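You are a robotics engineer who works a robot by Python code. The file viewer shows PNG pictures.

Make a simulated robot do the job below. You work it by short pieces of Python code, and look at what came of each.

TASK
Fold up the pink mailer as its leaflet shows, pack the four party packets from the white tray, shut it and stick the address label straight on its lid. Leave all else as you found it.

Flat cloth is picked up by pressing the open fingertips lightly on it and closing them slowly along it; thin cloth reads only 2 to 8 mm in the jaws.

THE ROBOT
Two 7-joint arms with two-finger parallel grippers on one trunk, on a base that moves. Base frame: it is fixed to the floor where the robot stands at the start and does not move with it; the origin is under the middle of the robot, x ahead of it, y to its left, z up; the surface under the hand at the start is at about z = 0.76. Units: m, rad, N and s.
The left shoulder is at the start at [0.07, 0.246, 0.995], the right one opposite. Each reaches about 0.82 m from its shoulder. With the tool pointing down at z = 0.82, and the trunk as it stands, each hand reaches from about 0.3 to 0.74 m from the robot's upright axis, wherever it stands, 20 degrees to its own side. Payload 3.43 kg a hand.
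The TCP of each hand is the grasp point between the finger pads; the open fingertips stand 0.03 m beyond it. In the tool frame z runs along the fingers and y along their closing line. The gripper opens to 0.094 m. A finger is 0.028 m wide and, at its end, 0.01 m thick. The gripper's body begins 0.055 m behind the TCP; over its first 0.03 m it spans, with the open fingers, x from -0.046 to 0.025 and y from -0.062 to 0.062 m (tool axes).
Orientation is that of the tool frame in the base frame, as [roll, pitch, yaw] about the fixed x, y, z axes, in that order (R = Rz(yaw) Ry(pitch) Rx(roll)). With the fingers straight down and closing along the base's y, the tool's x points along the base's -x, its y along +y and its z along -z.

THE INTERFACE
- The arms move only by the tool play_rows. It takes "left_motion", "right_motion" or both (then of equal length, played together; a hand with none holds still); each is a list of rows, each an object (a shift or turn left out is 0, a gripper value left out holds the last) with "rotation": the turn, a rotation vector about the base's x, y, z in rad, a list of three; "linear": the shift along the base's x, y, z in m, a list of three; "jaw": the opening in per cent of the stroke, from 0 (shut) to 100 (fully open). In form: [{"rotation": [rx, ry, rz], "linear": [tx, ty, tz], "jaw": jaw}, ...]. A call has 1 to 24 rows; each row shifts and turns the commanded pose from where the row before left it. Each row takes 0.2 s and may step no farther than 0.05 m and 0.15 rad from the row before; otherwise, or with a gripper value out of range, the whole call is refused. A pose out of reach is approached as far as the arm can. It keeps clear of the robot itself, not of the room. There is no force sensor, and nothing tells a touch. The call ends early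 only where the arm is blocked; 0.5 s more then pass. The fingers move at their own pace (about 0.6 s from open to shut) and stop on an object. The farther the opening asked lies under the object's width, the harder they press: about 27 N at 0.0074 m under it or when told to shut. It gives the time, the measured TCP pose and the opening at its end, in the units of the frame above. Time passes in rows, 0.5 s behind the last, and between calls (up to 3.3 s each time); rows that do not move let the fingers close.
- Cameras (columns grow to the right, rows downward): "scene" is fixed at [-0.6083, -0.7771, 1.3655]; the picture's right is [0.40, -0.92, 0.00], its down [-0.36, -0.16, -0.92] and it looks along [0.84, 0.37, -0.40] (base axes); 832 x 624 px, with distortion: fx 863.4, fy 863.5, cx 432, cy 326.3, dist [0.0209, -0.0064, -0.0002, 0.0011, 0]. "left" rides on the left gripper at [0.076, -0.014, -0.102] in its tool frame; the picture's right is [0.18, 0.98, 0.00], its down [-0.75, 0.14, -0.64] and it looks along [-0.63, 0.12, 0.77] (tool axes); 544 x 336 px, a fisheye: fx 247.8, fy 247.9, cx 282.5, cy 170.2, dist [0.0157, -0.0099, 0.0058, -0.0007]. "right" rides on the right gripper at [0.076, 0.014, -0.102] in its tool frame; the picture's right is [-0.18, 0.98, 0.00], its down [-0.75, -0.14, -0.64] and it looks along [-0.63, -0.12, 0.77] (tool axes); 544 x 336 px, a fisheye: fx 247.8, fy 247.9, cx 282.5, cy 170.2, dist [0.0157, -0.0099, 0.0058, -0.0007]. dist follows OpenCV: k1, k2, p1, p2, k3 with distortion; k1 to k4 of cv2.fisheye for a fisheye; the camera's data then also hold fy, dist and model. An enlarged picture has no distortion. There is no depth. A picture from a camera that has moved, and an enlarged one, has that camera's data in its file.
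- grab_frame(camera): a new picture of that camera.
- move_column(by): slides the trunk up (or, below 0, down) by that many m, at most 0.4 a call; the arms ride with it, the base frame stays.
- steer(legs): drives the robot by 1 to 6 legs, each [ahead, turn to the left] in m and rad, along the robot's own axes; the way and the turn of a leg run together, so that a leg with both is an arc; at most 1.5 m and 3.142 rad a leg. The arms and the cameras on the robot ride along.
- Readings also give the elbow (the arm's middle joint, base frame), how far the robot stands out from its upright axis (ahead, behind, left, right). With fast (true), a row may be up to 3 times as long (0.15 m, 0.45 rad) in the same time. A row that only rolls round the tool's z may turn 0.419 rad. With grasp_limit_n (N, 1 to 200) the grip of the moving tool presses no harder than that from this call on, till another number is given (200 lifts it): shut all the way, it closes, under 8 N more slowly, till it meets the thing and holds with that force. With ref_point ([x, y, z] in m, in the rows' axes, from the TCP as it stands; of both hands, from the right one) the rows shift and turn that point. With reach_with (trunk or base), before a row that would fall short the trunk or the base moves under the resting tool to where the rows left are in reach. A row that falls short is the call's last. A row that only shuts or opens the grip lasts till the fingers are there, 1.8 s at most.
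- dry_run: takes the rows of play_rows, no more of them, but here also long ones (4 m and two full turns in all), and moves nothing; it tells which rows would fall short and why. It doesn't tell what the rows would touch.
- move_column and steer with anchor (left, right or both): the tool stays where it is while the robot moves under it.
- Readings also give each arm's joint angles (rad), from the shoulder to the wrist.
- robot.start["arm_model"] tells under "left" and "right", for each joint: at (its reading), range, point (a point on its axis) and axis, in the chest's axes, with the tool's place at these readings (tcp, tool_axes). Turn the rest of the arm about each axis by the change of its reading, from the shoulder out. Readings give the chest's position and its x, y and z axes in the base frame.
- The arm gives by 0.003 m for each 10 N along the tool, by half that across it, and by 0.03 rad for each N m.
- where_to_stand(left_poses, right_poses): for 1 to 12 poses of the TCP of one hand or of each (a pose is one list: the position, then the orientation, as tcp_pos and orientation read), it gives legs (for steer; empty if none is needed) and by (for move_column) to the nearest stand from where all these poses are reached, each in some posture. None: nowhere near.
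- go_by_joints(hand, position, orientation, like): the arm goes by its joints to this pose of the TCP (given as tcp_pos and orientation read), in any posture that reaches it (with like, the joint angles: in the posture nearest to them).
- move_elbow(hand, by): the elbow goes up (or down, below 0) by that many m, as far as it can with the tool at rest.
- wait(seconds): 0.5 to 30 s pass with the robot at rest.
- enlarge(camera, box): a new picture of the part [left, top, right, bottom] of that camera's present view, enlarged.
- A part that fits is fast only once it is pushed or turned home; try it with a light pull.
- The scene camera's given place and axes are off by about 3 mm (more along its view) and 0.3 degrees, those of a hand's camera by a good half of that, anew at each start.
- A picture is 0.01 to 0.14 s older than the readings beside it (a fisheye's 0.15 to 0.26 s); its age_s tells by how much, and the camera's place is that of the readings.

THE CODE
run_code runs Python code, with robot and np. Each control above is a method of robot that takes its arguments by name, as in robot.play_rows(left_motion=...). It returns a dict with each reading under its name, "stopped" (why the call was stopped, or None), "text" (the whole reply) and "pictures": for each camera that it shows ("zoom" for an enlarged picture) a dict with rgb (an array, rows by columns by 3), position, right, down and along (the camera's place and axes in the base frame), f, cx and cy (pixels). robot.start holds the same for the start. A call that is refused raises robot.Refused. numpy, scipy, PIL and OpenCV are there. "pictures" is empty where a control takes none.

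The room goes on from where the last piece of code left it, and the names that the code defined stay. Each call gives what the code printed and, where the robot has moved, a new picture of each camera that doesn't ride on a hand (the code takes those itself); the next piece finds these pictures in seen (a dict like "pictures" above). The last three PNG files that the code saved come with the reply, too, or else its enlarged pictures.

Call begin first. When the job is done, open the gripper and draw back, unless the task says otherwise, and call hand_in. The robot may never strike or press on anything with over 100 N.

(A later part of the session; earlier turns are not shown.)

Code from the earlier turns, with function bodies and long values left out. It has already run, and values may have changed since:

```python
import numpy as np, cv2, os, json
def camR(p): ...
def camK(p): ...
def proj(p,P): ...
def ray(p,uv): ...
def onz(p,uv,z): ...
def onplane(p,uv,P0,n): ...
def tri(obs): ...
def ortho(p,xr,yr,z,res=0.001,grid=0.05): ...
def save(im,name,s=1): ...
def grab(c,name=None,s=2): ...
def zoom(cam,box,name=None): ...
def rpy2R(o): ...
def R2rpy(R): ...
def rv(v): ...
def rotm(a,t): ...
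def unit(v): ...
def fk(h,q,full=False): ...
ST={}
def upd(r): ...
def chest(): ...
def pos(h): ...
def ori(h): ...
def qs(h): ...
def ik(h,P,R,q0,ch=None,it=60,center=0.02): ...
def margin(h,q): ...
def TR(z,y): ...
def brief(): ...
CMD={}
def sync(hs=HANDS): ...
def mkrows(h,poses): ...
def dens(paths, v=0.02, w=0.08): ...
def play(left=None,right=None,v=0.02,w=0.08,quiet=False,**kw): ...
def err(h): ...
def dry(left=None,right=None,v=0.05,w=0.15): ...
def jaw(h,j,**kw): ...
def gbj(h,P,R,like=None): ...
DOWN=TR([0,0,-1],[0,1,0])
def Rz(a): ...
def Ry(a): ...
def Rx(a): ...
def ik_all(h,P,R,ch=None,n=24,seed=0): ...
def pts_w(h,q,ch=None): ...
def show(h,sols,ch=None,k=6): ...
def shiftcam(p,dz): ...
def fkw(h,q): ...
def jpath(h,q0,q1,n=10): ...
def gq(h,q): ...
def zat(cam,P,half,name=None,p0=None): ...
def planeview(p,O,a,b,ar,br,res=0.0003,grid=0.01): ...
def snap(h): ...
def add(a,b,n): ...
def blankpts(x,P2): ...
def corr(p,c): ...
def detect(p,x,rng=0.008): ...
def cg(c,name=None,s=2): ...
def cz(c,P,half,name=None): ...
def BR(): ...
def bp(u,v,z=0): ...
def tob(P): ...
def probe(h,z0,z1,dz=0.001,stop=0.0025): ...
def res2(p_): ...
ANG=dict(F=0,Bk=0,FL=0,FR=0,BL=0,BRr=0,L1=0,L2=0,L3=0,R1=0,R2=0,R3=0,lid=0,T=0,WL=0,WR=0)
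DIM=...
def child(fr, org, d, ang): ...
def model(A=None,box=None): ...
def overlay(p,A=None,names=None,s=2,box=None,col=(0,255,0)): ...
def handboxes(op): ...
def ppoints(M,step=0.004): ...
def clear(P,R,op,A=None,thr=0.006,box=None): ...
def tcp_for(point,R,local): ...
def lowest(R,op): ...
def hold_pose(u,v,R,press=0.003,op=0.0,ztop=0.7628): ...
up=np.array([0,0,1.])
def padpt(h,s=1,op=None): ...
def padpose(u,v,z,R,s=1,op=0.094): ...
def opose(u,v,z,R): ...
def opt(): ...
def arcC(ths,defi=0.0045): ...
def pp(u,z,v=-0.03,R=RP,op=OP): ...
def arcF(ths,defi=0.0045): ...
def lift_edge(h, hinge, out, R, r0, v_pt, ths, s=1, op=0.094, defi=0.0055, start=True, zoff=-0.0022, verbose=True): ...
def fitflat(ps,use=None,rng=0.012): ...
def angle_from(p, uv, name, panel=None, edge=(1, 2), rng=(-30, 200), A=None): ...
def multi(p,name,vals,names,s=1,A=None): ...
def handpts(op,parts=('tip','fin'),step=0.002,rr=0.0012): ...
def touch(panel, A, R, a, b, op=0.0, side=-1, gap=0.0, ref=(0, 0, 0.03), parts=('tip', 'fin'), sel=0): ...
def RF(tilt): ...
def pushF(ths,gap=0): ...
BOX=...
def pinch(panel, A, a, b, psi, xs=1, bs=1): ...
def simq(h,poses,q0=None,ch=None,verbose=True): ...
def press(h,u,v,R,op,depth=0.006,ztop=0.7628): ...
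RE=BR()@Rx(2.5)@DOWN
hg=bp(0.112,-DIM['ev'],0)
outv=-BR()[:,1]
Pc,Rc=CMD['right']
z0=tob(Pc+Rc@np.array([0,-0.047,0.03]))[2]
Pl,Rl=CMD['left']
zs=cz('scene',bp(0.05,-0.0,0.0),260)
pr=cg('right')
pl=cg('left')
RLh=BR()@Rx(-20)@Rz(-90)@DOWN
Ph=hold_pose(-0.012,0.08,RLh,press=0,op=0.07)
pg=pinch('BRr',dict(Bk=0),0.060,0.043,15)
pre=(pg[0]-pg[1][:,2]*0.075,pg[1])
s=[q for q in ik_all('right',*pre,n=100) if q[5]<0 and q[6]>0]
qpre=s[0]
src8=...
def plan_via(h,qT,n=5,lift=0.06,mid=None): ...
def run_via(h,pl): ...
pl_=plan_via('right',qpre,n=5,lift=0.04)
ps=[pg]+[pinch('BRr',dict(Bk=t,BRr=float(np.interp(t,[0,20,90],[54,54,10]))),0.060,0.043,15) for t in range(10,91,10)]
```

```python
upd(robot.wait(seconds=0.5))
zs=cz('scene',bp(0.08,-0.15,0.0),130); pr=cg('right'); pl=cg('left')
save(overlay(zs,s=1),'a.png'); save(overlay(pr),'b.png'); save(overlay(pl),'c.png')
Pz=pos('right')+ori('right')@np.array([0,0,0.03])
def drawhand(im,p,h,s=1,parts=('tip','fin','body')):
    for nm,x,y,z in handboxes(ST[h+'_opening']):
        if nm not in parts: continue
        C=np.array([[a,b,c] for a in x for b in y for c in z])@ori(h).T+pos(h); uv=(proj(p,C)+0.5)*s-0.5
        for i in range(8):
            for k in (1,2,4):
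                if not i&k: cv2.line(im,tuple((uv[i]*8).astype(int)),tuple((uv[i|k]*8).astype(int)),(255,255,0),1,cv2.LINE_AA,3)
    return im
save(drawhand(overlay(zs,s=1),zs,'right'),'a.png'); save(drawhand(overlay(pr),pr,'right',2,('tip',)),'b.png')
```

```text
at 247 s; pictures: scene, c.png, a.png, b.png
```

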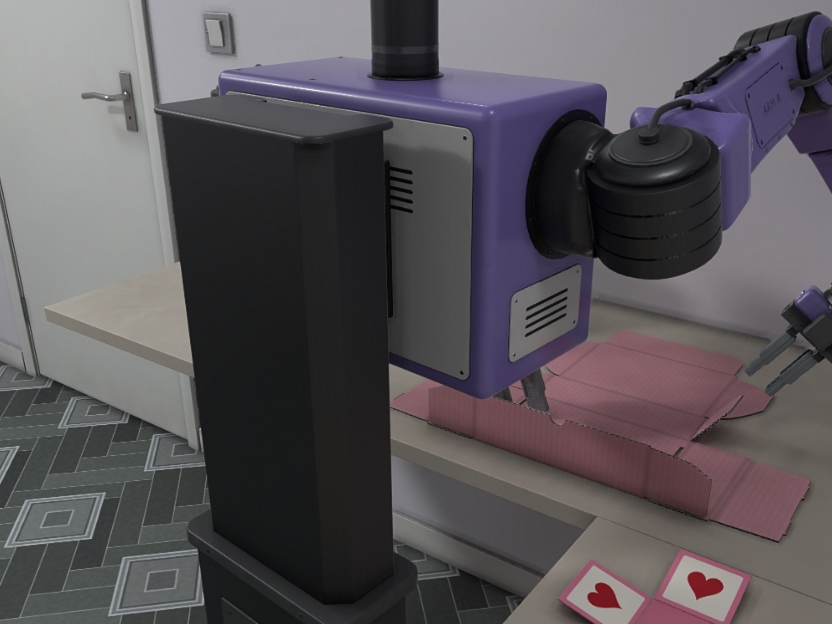

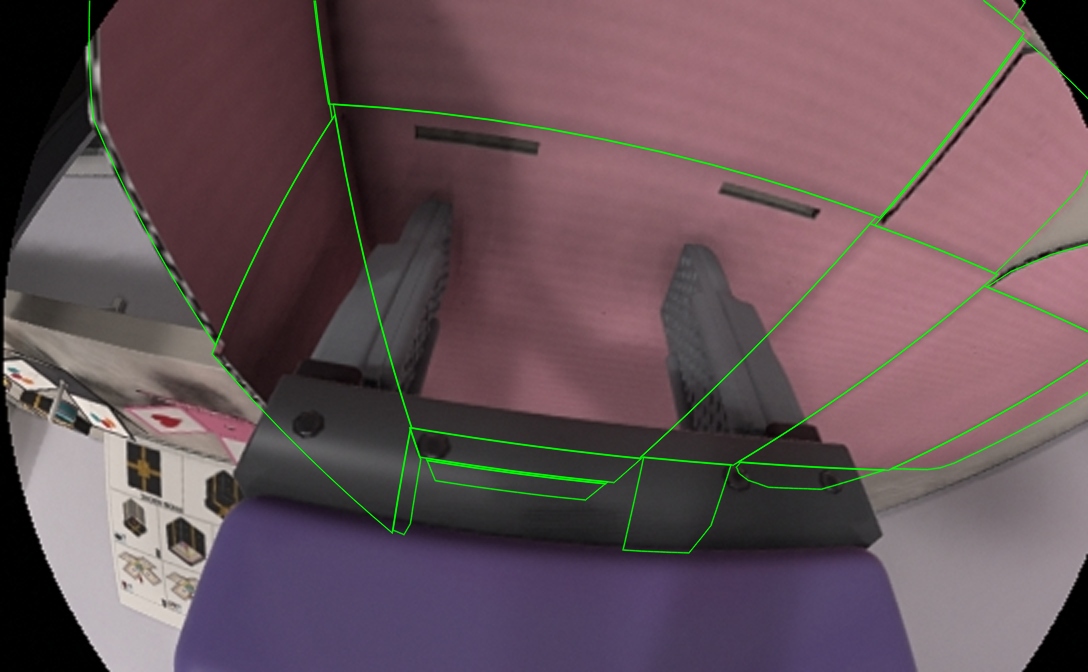

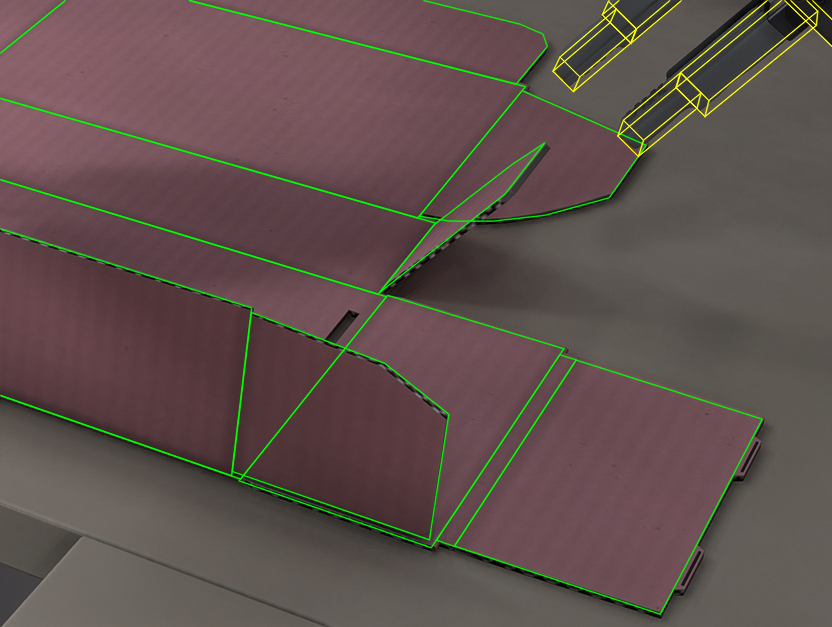

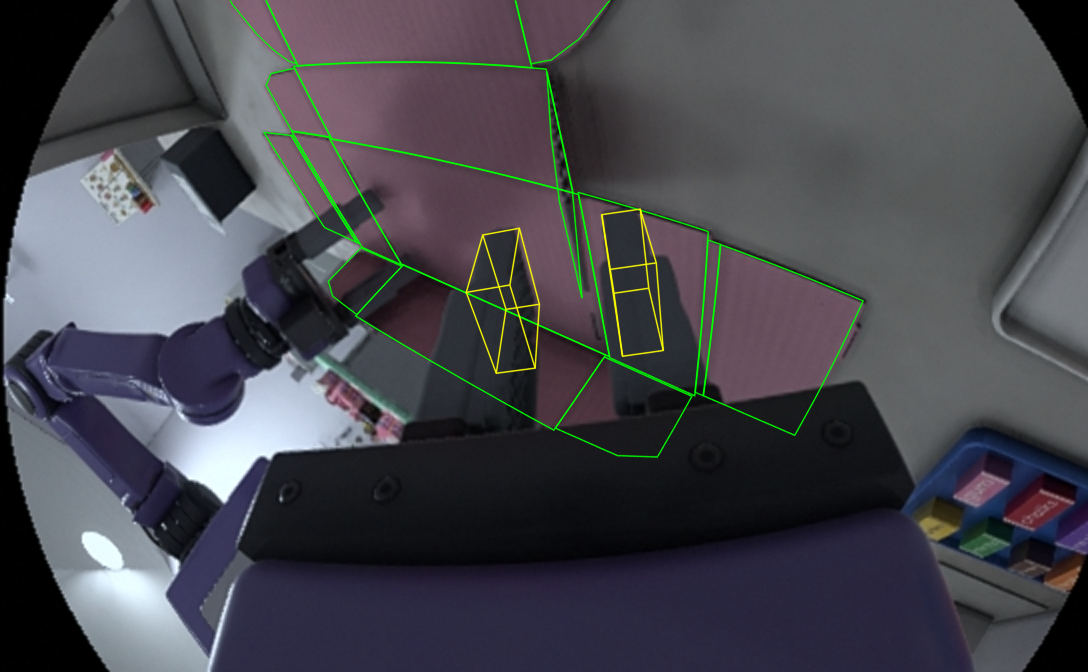

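```python
play(right=[pg],v=0.008)
jaw('right',0)
def pB(t,al,psi=15,a=0.060,b=0.043): return pinch('BRr',dict(Bk=t,BRr=al),a,b,psi)
alf=lambda t: float(np.interp(t,[0,30,90],[54,54,25]))
play(right=[pB(t,alf(t)) for t in range(3,46,3)],v=0.006,w=0.05)
A=dict(Bk=45,BRr=alf(45))
save(overlay(cz('scene',bp(0.1,-0.05,0.08),200),A,s=1),'a.png'); save(overlay(cg('right'),A),'b.png'); brief()
```

```text
right at [ 0.4831 -0.7382  0.8097] err mm [-0.4  0.6 -0.2] rot [ 0.002 -0.004  0.003] open 0.0243 qm 0.25
right open 0.0063 None
right at [ 0.4401 -0.7366  0.823 ] err mm [ 0.4 -0.5  0.3] rot [ 0.001  0.006 -0.004] open 0.0064 qm 0.47
left [ 0.3987 -0.4723  0.796 ] z [-0.07 -0.34 -0.94] y [ 0.98 -0.2  -0.  ] open 0.0696 q [ 1.53  0.61  0.91  2.15 -1.93 -0.81  0.51] elb [ 0.5  -0.14  1.16]
right [ 0.4401 -0.7366  0.823 ] z [ 0.43  0.59 -0.68] y [ 0.33 -0.81 -0.49] open 0.0064 q [ 2.01  0.07 -0.18  1.92  1.98 -1.11  1.17] elb [ 0.32 -0.78  1.28]
t 257.2 base [0.0784, -0.4197, -0.307] chest [0.0771, -0.4183, 1.185] stopped None
at 257 s; pictures: scene, a.png, b.png
```

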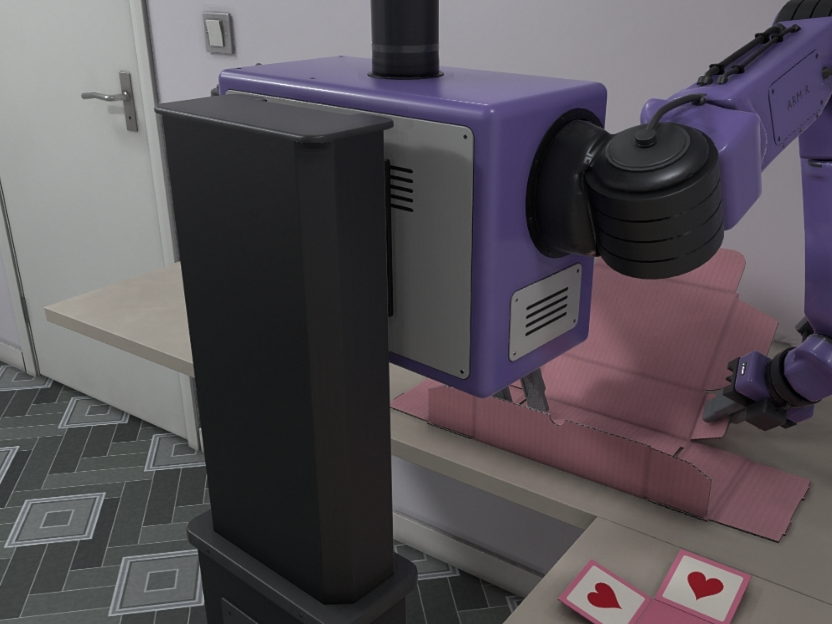

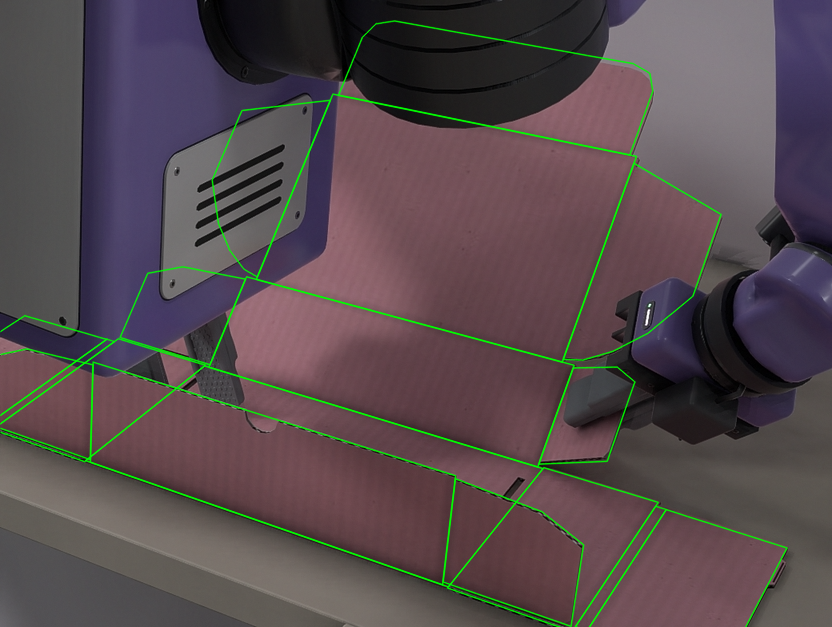

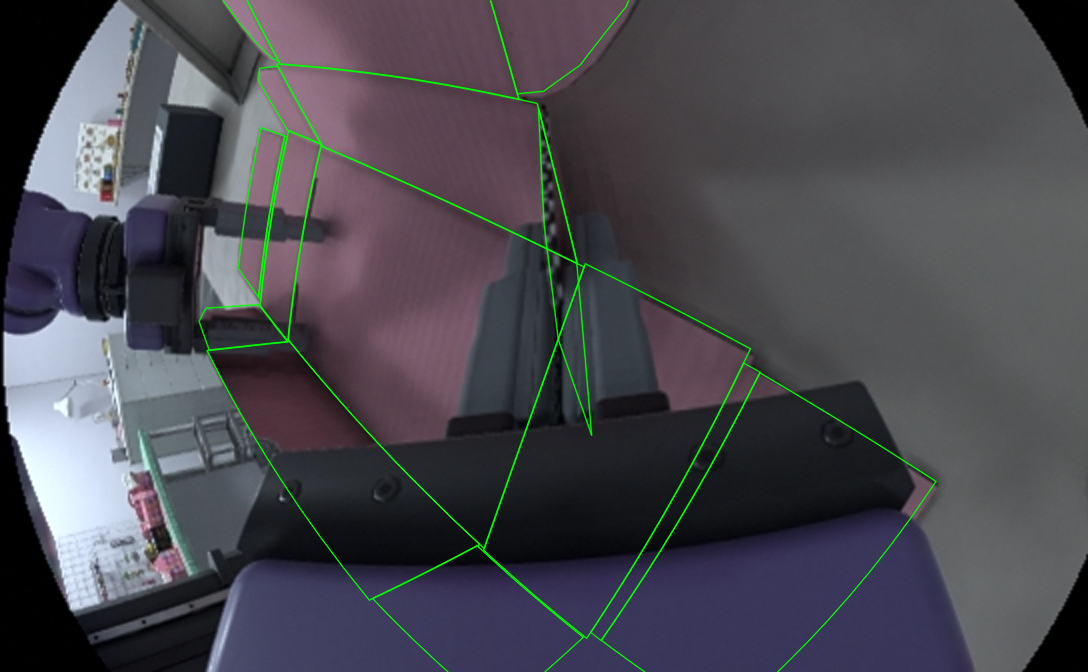

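```python
for t in (60,75,90): print(t,clear(*pB(t,alf(t)),0.0064,dict(Bk=t,BRr=alf(t)),thr=0.02))
play(right=[pB(t,alf(t)) for t in range(48,91,3)],v=0.006,w=0.05)
A=dict(Bk=90,BRr=alf(90))
save(overlay(cz('scene',bp(0.05,-0.05,0.08),200),A,s=1),'a.png'); save(overlay(cg('right'),A),'b.png'); brief()
```

```text
60 ['BRr:tip:1.8']
75 ['BRr:fin:1.8']
90 ['BRr:tip:1.8', 'R3:side:12.7', 'table:side:15.5']
right at [ 0.4121 -0.745   0.8062] err mm [-0.6 -0.7  1.8] rot [0.005 0.005 0.001] open 0.0063 qm 0.76
left [ 0.3987 -0.4724  0.796 ] z [-0.07 -0.34 -0.94] y [ 0.98 -0.19 -0.  ] open 0.0696 q [ 1.51  0.6   0.91  2.13 -1.95 -0.8   0.51] elb [ 0.5  -0.14  1.16]
right [ 0.4121 -0.745   0.8062] z [ 0.57  0.78 -0.26] y [ 0.81 -0.59 -0.01] open 0.0063 q [ 1.67  0.36 -0.1   1.66  2.02 -1.65  0.5 ] elb [ 0.3  -0.86  1.19]
t 264.0 base [0.0784, -0.4197, -0.307] chest [0.0769, -0.418, 1.1921] stopped None
at 264 s; pictures: scene, a.png, b.png
```

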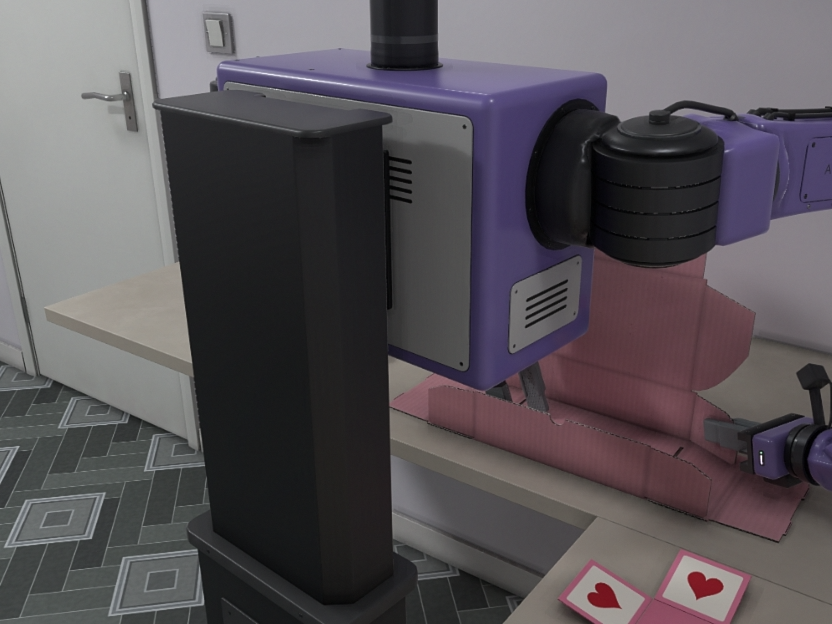

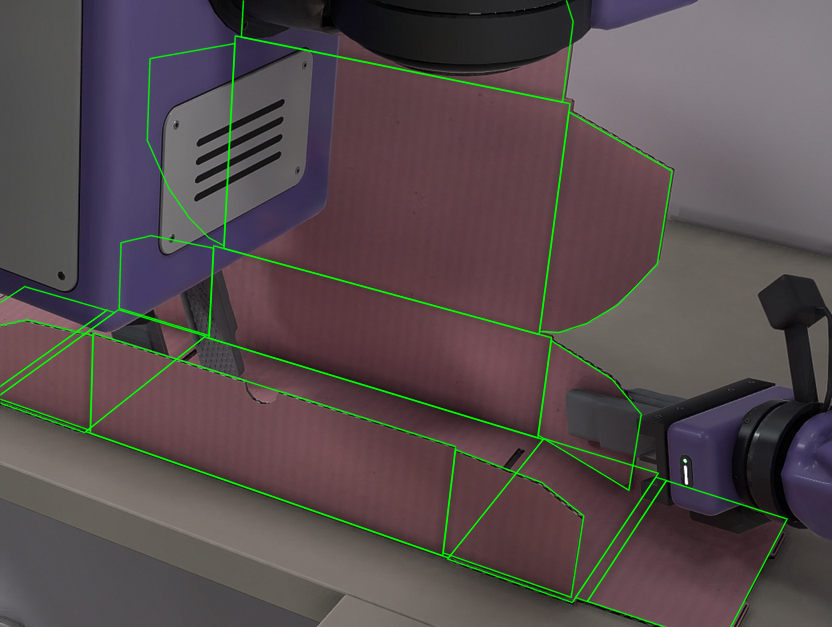

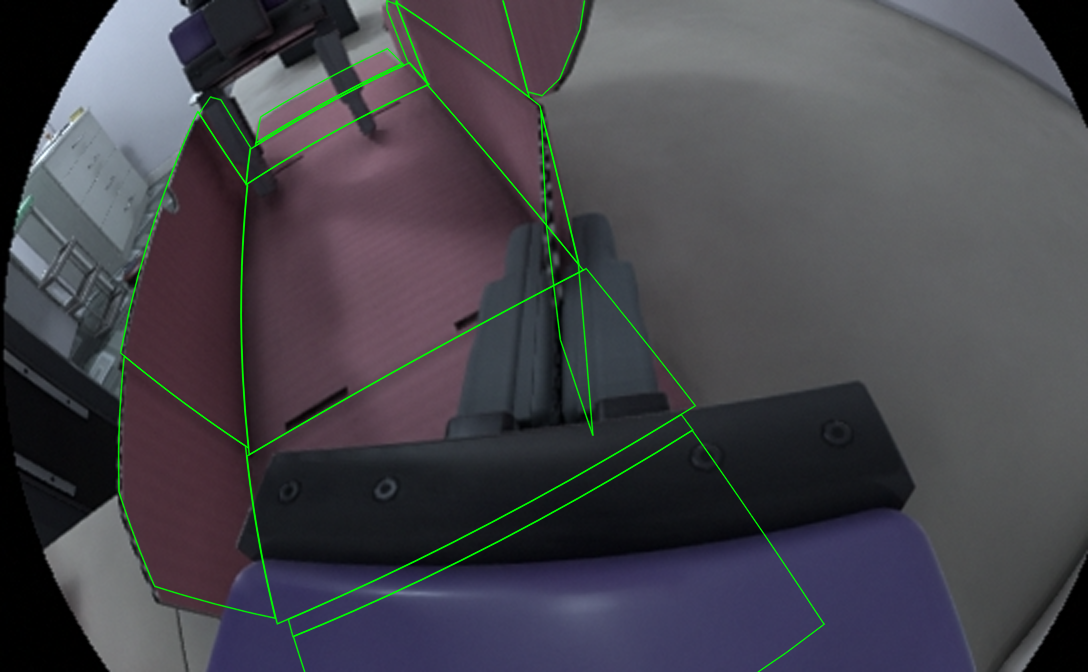

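```python
play(right=[pB(t,float(np.interp(t,[52,90],[46,25]))) for t in (85,80,75,70,65,60,56,52)],v=0.006,w=0.05)
jaw('right',28); upd(robot.wait(seconds=1))
A=dict(Bk=52,BRr=46)
save(multi(cz('scene',bp(0.17,-0.12,0.1),130),'Bk',[45,50,55,60],['WR','BRr'],A=A),'a.png'); save(overlay(cg('right'),A),'b.png')
```

```text
right at [ 0.432  -0.7362  0.8228] err mm [-0.7 -0.9  0.9] rot [-0.    -0.003 -0.005] open 0.0063 qm 0.55
right open 0.0264 None
at 270 s; pictures: scene, a.png, b.png
```

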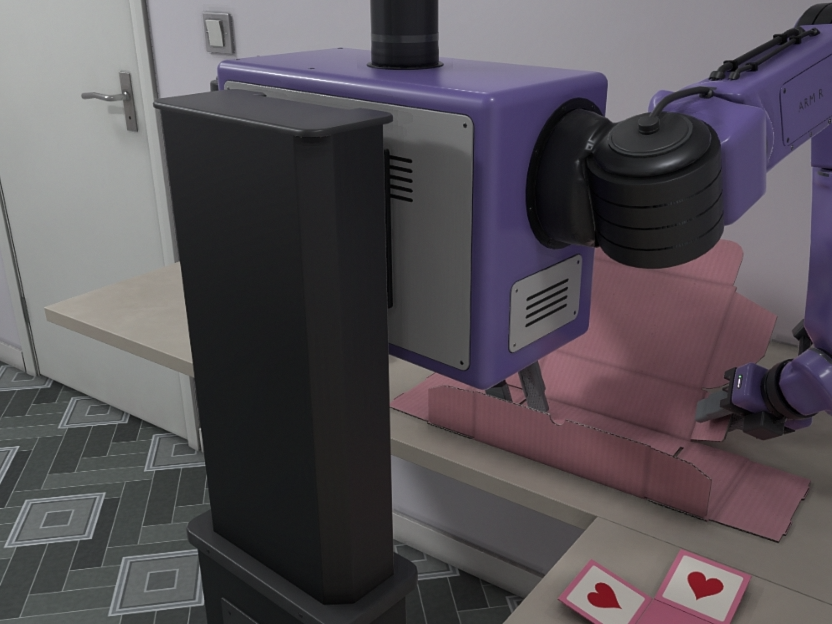

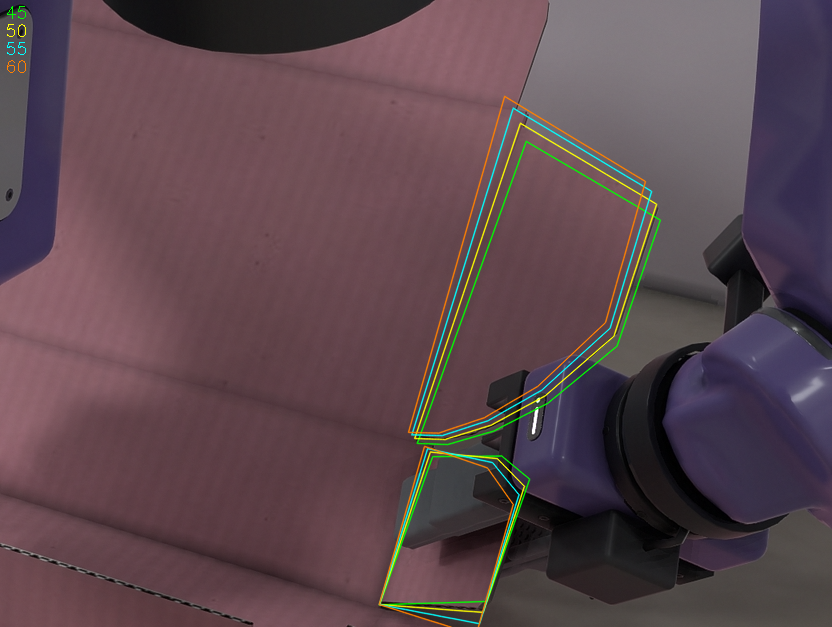

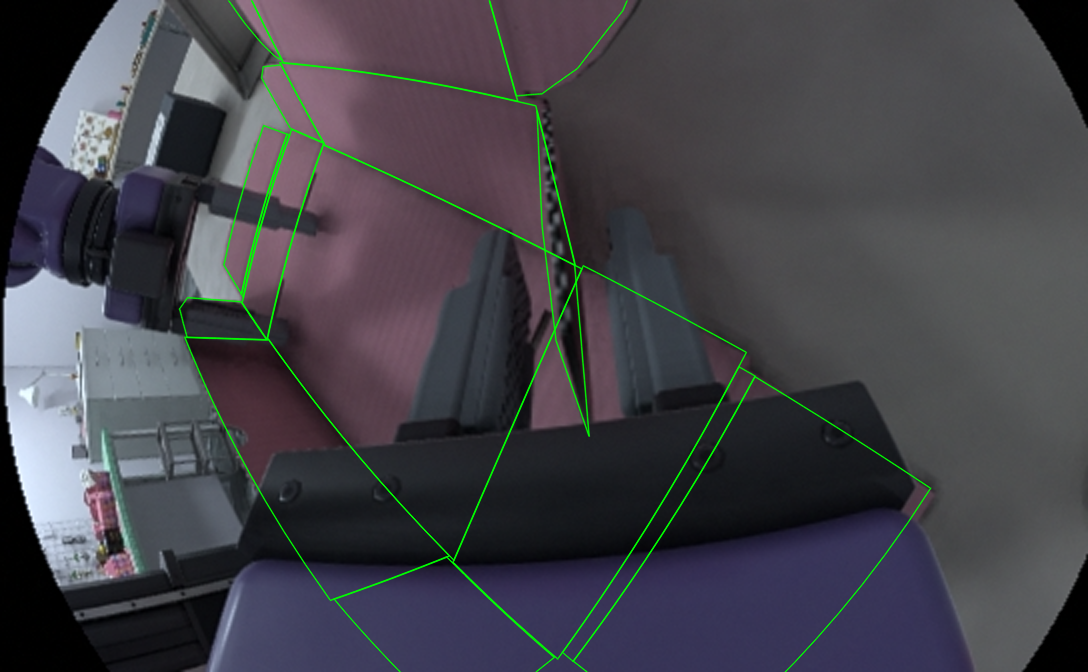

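```python
ANG['Bk']=51; ANG['BRr']=47
_hb=handboxes
def handboxes(op):
    return [b if b[0]!='cam' else ('cam',[.066,.100],[-.034,.034],[-.136,-.102]) for b in _hb(op)]
def pB2(t,al): return pB(t,al,35,0.060,0.050)
al2=lambda t: float(np.interp(t,[51,88,95],[47,0,-5]))
for t in (51,70,90,110,125,135,140): print(t,clear(*pB2(t,al2(t)),0.0064,dict(Bk=t,BRr=al2(t)),thr=0.015))
play(right=[pB(51,47,15),pB(51,47,25,0.06,0.047),pB2(51,47)],v=0.006,w=0.06)
jaw('right',0)
RLs=BR()@Rx(-25)@Rz(-90)@DOWN
Ps=hold_pose(-0.022,0.176,RLs,press=0,op=0.06)
for t in (90,110,125,138): print('left',t,clear(Ps,RLs,0.06,dict(Bk=t),thr=0.03))
Pl,Rl=CMD['left']
play(left=[(Pl+up*0.02,Rl,64),(Ps+up*0.02,RLs)],v=0.015)
press('left',-0.022,0.176,RLs,0.06,depth=0.006)
dry(right=[pB2(t,al2(t)) for t in range(55,139,6)]); brief()
save(overlay(cg('left')),'a.png')
```

```text
51 ['BRr:fin:1.8']
70 ['BRr:fin:1.8']
90 ['BRr:tip:1.8']
110 ['BRr:tip:1.8']
125 ['BRr:fin:1.8', 'R1:tip:10.1', 'table:tip:12.8']
135 ['BRr:fin:1.8', 'R1:tip:6.4', 'R3:body:14.6', 'table:tip:9.0']
140 ['BRr:tip:1.8', 'R1:tip:4.3', 'R2:fin:14.6', 'R3:body:8.6', 'table:tip:7.0']
right at [ 0.4374 -0.7353  0.8282] err mm [-0.2  0.2  0.3] rot [-0.002  0.002  0.003] open 0.0264 qm 0.28
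right open 0.0064 None
left 90 ['FL:fin:9.7', 'L1:tip:0.6', 'L2:tip:5.2', 'L3:tip:11.1', 'table:tip:2.8']
left 110 ['FL:fin:9.7', 'L1:tip:0.6', 'L2:tip:5.2', 'L3:tip:11.1', 'WL:side:20.9', 'table:tip:2.8']
left 125 ['FL:fin:9.7', 'BL:fin:18.2', 'L1:tip:0.6', 'L2:tip:5.2', 'L3:tip:11.1', 'WL:side:-1.9', 'table:tip:2.8']
left 138 ['FL:fin:9.7', 'BL:fin:6.5', 'L1:tip:0.6', 'L2:tip:5.2', 'L3:tip:11.1', 'WL:side:-3.5', 'table:tip:2.8']
left at [ 0.4083 -0.3744  0.8172] err mm [-0.2 -0.4  1.3] rot [-0.002  0.003  0.002] open 0.0598 qm 0.17
left press err [-0.8 -1.6  6.8] z vs nominal 0.8
every row is in reach
left [ 0.4077 -0.3756  0.7967] z [-0.08 -0.42 -0.91] y [ 0.98 -0.19 -0.  ] open 0.0595 q [ 1.62  1.02  0.7   2.29 -2.02 -0.6   0.16] elb [ 0.45 -0.03  1.17]
right [ 0.4384 -0.7344  0.8278] z [ 0.21  0.53 -0.82] y [ 0.38 -0.82 -0.43] open 0.0064 q [ 2.05 -0.12 -0.23  1.88  1.73 -1.02  1.4 ] elb [ 0.34 -0.73  1.29]
t 276.4 base [0.0784, -0.4197, -0.307] chest [0.0771, -0.4199, 1.1881] stopped None
at 276 s; pictures: scene, a.png
```

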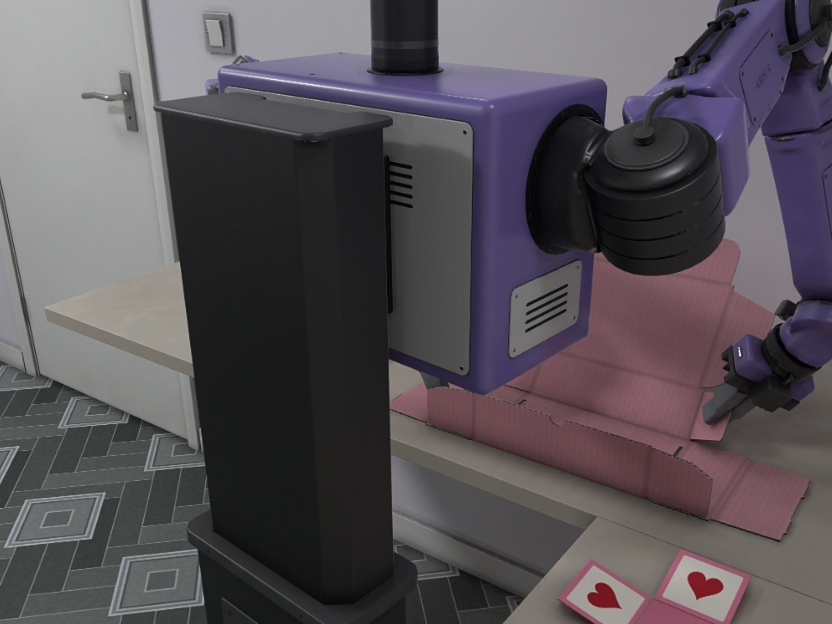

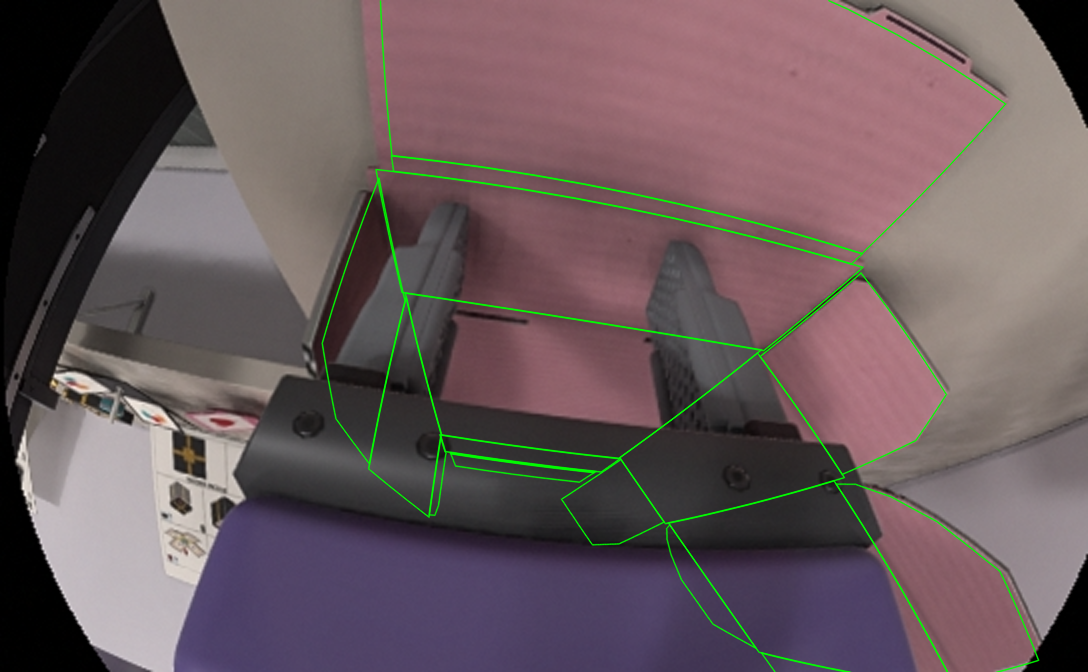

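```python
RLs=BR()@Rx(-38)@Rz(-90)@DOWN
Ps=hold_pose(-0.024,0.178,RLs,press=0,op=0.06)
for t in (125,138): print('left',t,clear(Ps,RLs,0.06,dict(Bk=t),thr=0.03))
Pl,Rl=CMD['left']
dry(left=[(Pl+up*0.02,Rl),(Ps+up*0.015,RLs),(Ps,RLs)])
play(left=[(Pl+up*0.02,Rl,64),(Ps+up*0.015,RLs)],v=0.015)
press('left',-0.024,0.178,RLs,0.06,depth=0.005)
zs=cz('scene',bp(0.0,-0.15,0.0),160); pr=cg('right'); pl=cg('left')
old=dict(BOX); fitflat([zs,pl],use=[2,3,4]); BOX=old
play(right=[pB2(t,al2(t)) for t in range(54,112,3)],v=0.006,w=0.05)
A=dict(Bk=111,BRr=-5)
save(overlay(cz('scene',bp(0.05,-0.05,0.08),200),A,s=1),'a.png'); save(overlay(cg('right'),A),'b.png'); brief()
```

```text
left 125 ['FL:fin:7.7', 'BL:fin:22.3', 'L1:tip:0.9', 'L2:tip:4.4', 'L3:tip:9.5', 'WL:side:20.9', 'table:tip:2.8']
left 138 ['FL:fin:7.7', 'BL:fin:11.4', 'L1:tip:0.9', 'L2:tip:4.4', 'L3:tip:9.5', 'WL:side:20.6', 'table:tip:2.8']
every row is in reach
left at [ 0.4078 -0.3666  0.8114] err mm [-0.2 -0.6  1.3] rot [ 0.001  0.005 -0.002] open 0.0602 qm 0.22
left press err [ 0.3 -1.2  4.7] z vs nominal -0.3
fit [  0.3935  -0.5634 -10.7179] n 49 med 0.19554636868783104 shift [-0.1024  0.0317]
right at [ 0.4224 -0.7526  0.8099] err mm [-1.4 -0.6 -0.1] rot [ 0.007  0.005 -0.006] open 0.0064 qm 0.58
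left [ 0.4083 -0.3672  0.7948] z [-0.12 -0.61 -0.79] y [ 0.98 -0.2   0.  ] open 0.0595 q [ 1.65  1.11  0.57  2.24 -1.89 -0.24 -0.3 ] elb [ 0.43 -0.01  1.18]
right [ 0.4224 -0.7526  0.8099] z [ 0.3   0.78 -0.56] y [ 0.93 -0.1   0.35] open 0.0064 q [ 1.84  0.18 -0.2   1.68  1.72 -1.36  0.1 ] elb [ 0.32 -0.81  1.24]
t 288.0 base [0.0784, -0.4197, -0.307] chest [0.0774, -0.4189, 1.19] stopped None
at 288 s; pictures: scene, a.png, b.png
```

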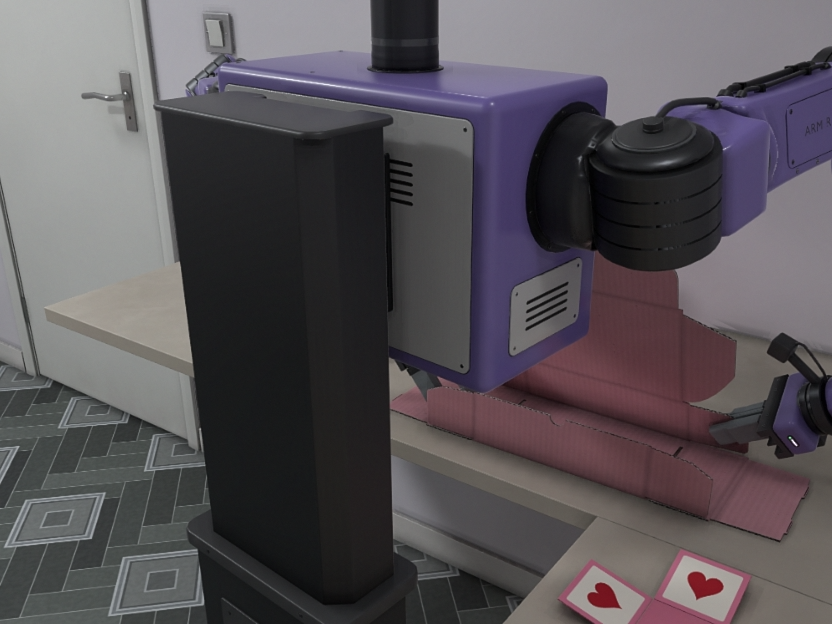

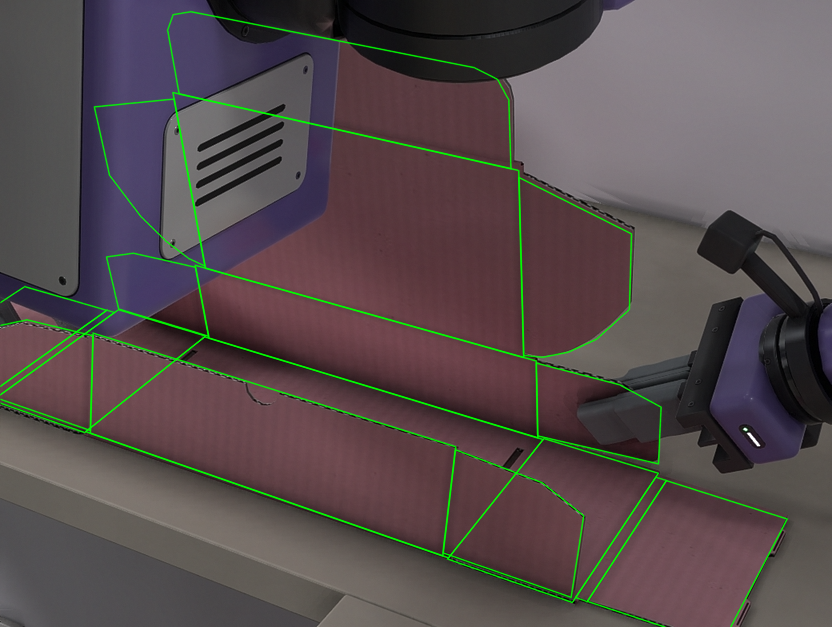

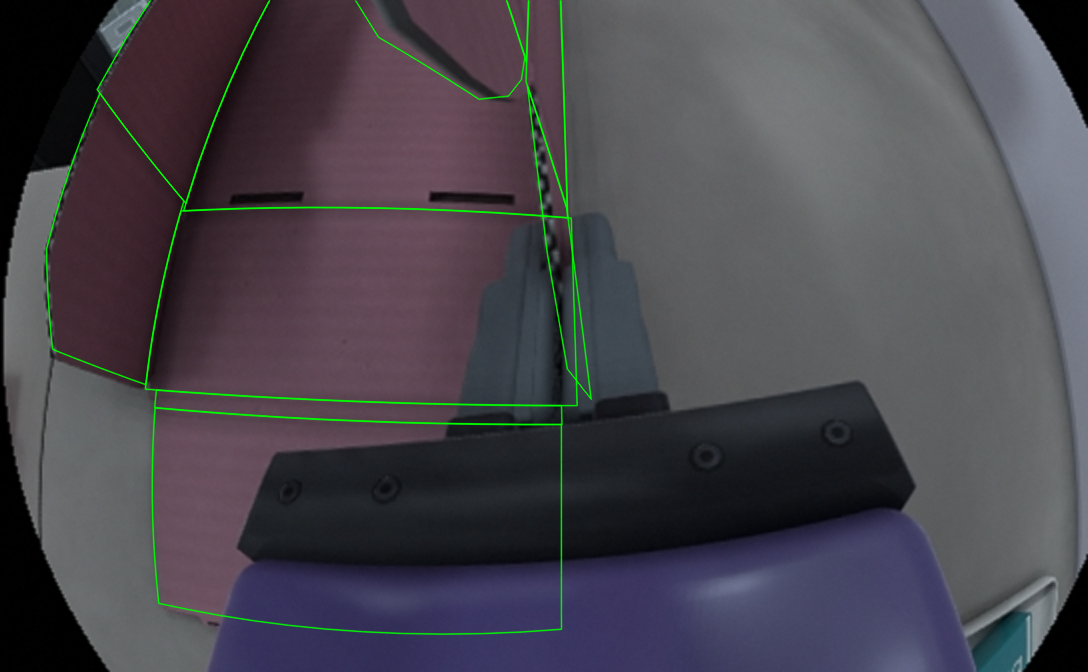

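```python
play(right=[pB2(t,al2(t)) for t in list(range(114,136,3))+[135]],v=0.006,w=0.05)
A=dict(Bk=135,BRr=-5)
save(multi(cz('scene',bp(0.0,-0.1,0.1),150),'Bk',[130,135,140],['WR','BRr'],A=A),'a.png')
play(right=[pB2(t,-5) for t in (128,120,112,104,96,92)]+[pB2(90,al) for al in (0,10,20,28)],v=0.006,w=0.05)
jaw('right',30); upd(robot.wait(seconds=1))
A=dict(Bk=90,BRr=28)
save(multi(cz('scene',bp(0.08,-0.12,0.12),130),'Bk',[80,85,90,95],['WR','BRr'],A=A),'b.png'); save(overlay(cg('right'),A),'c.png')
```

```text
right at [ 0.4047 -0.7476  0.801 ] err mm [-0.8  0.8  0.5] rot [0.003 0.005 0.   ] open 0.0065 qm 0.71
right at [ 0.4108 -0.7425  0.8115] err mm [ 0.5 -0.1  0.1] rot [-0.001  0.     0.004] open 0.0064 qm 0.58
right open 0.0289 None
at 301 s; pictures: scene, a.png, b.png, c.png
```

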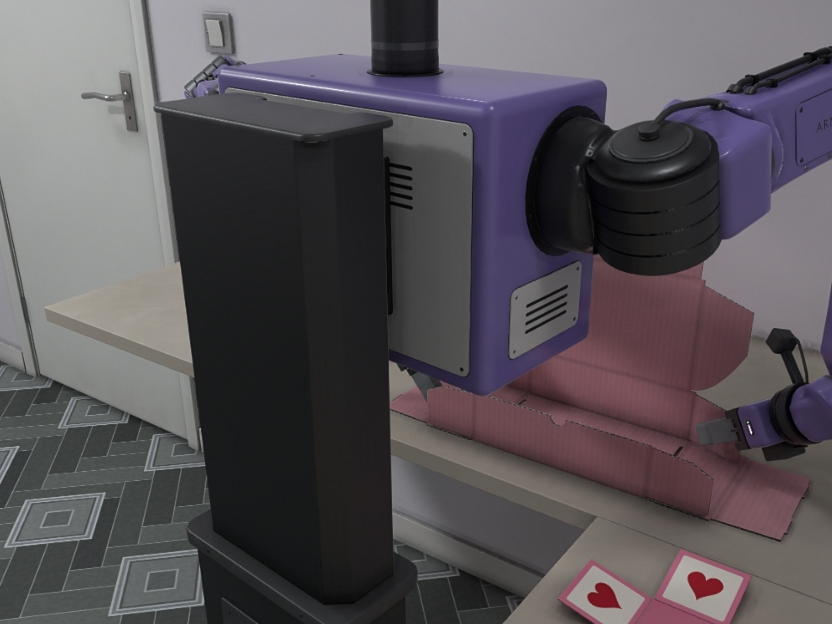

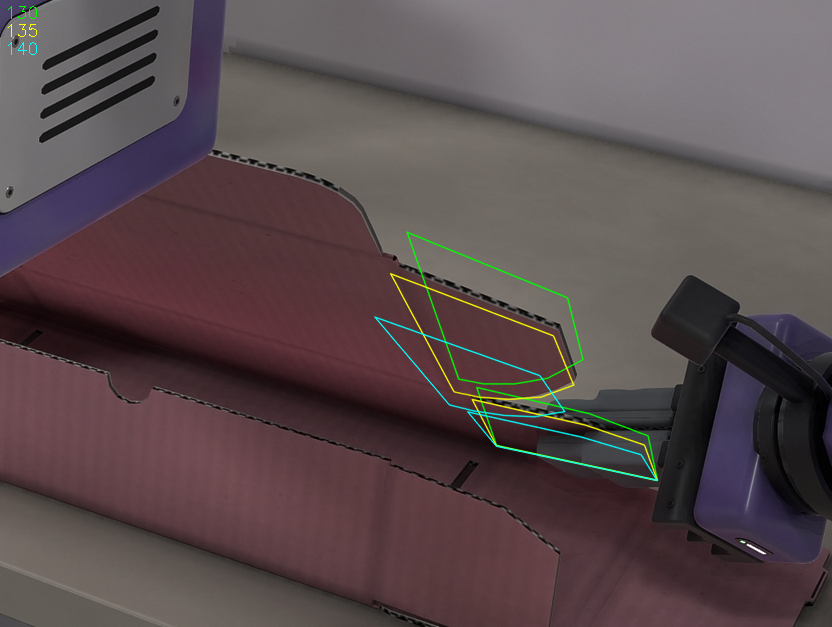

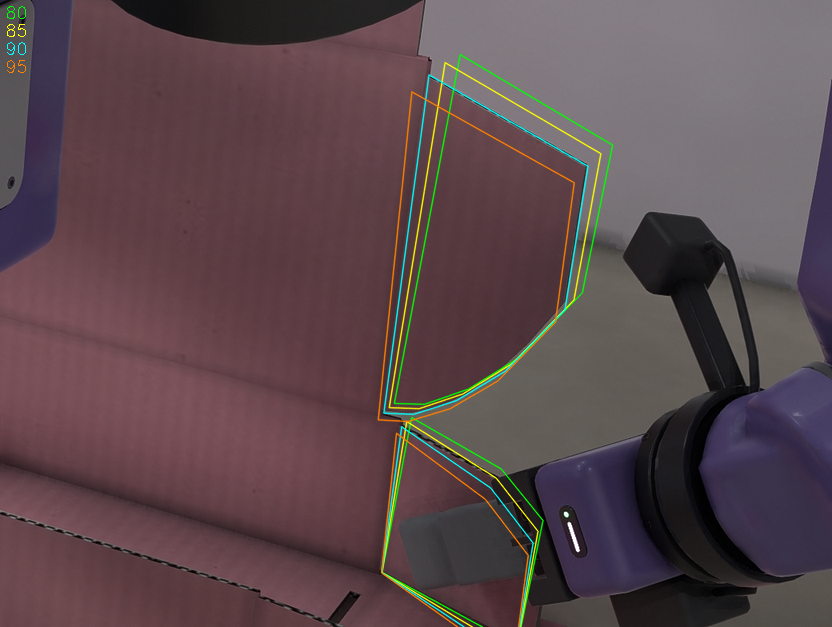

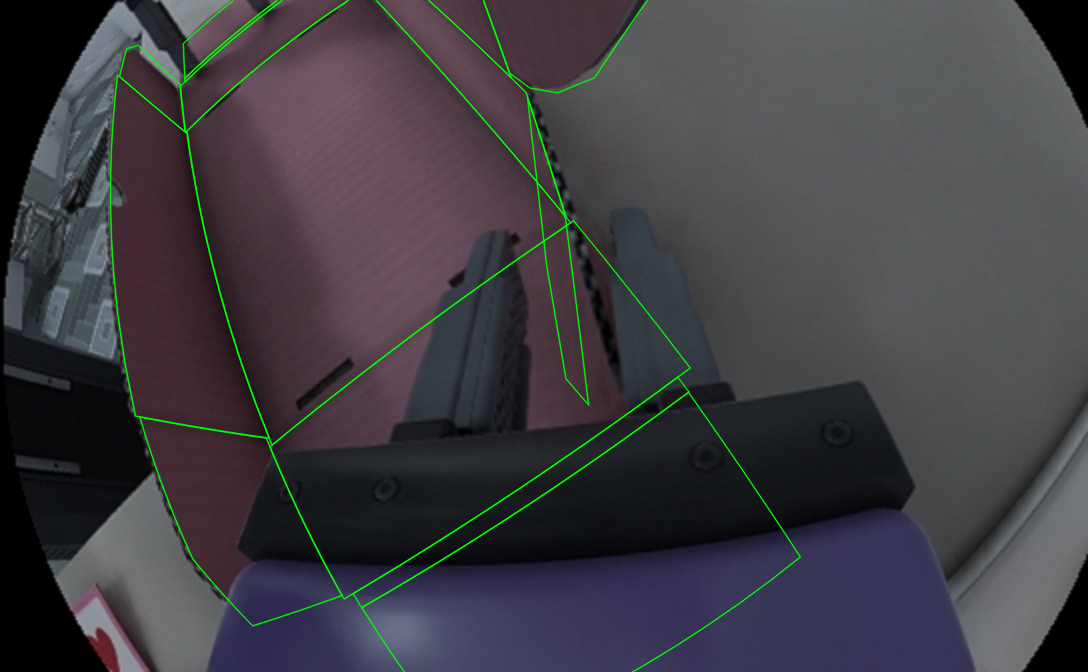

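```python
ANG['Bk']=89.5; ANG['BRr']=16
play(right=[pB2(90,18)],v=0.006)
Pc,Rc=CMD['right']; play(right=[(Pc-Rc[:,2]*0.08,Rc)],v=0.012); upd(robot.wait(seconds=0.5))
zs=cz('scene',bp(0.0,-0.12,0.05),150); pr=cg('right'); pl=cg('left')
old=dict(BOX); fitflat([zs,pl,pr],use=[2,3,4])
save(overlay(zs,s=1),'a.png'); save(overlay(pr),'b.png')
def Rside(s,tilt,az=0,lean=0):
    # s=-1 right, +1 left; tool points inward and down; az>0 swings the hand toward the front
    return BR()@Rz(s*az)@Ry(-lean)@Rx(-s*tilt)@Rz(-s*90)@DOWN
def earB(s,al,gap=0):
    nm='BL' if s>0 else 'BRr'
    R=Rside(s,np.interp(al,[30,100],[58,48]),np.interp(al,[20,60,110],[-5,5,15]))
    return touch(nm,{nm:al},R,np.interp(al,[20,90],[0.058,0.055]),0.034,gap=gap)
def earF(s,al,gap=0):
    nm='FL' if s>0 else 'FR'
    R=Rside(s,np.interp(al,[0,100],[25,35]),np.interp(al,[0,60,120],[15,10,-10]))
    return touch(nm,{nm:al},R,0.055,0.034,gap=gap)
for al in (10,30,50,70,90,110,125,140): p=earB(-1,al); print('B',al,tob(p[0]).round(3),clear(*p,0,dict(BRr=al),thr=0.018))
for al in (0,30,50,70,90,110,125,140): p=earF(-1,al); print('F',al,tob(p[0]).round(3),clear(*p,0,dict(FR=al,BRr=90),thr=0.018))
dry(right=[earB(-1,10,0.008)]+[earB(-1,a) for a in range(20,141,10)])
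```

```text
right at [ 0.4186 -0.7479  0.8123] err mm [-0.3  0.3  0.9] rot [-0.002 -0.001 -0.003] open 0.0285 qm 0.61
right at [ 0.3864 -0.8055  0.8575] err mm [-0.6 -0.   0.2] rot [-0.002 -0.001 -0.004] open 0.0285 qm 0.65
fit [  0.3935  -0.5635 -10.4939] n 44 med 0.1859006378599799 shift [-0.0435 -0.1426]
B 10 [ 0.085 -0.204  0.05 ] ['BRr:tip:0.1']
B 30 [ 0.064 -0.202  0.05 ] ['BRr:tip:0.1']
B 50 [ 0.044 -0.191  0.051] ['BRr:tip:-0.8']
B 70 [ 0.028 -0.174  0.053] ['BRr:tip:0.1']
B 90 [ 0.02  -0.153  0.054] ['BRr:tip:0.0']
B 110 [ 0.018 -0.132  0.055] ['BRr:tip:0.2']
B 125 [ 0.021 -0.12   0.055] ['BRr:tip:-0.1', 'WR:body:16.4']
B 140 [ 0.027 -0.108  0.054] ['BRr:tip:0.1', 'WR:body:10.2']
F 0 [-0.098 -0.187  0.061] ['FR:tip:1.3']
F 30 [-0.069 -0.189  0.06 ] ['FR:tip:0.6']
F 50 [-0.05  -0.182  0.06 ] ['FR:tip:-0.1']
F 70 [-0.034 -0.168  0.059] ['FR:tip:-0.4']
F 90 [-0.024 -0.148  0.058] ['FR:tip:-1.0', 'BRr:tip:16.2']
F 110 [-0.02  -0.131  0.058] ['FR:tip:-0.8', 'BRr:fin:11.6']
F 125 [-0.022 -0.118  0.058] ['FR:tip:-0.1', 'BRr:fin:9.3']
F 140 [-0.028 -0.105  0.058] ['FR:tip:0.3', 'BRr:fin:13.3']
right hand would fall short: row 1, 2, 3, 4, 5, 6, 7, 8, 9, 10, 11, 12, 13, 14 (row 1: joint 7 at its end (1 is at the shoulder); short by 0.021 m and 0.785 rad; another posture of the arm reaches the last pose; with reach_with the robot looks for a place from which the rows are in reach)
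at 304 s; pictures: scene, a.png, b.png
```

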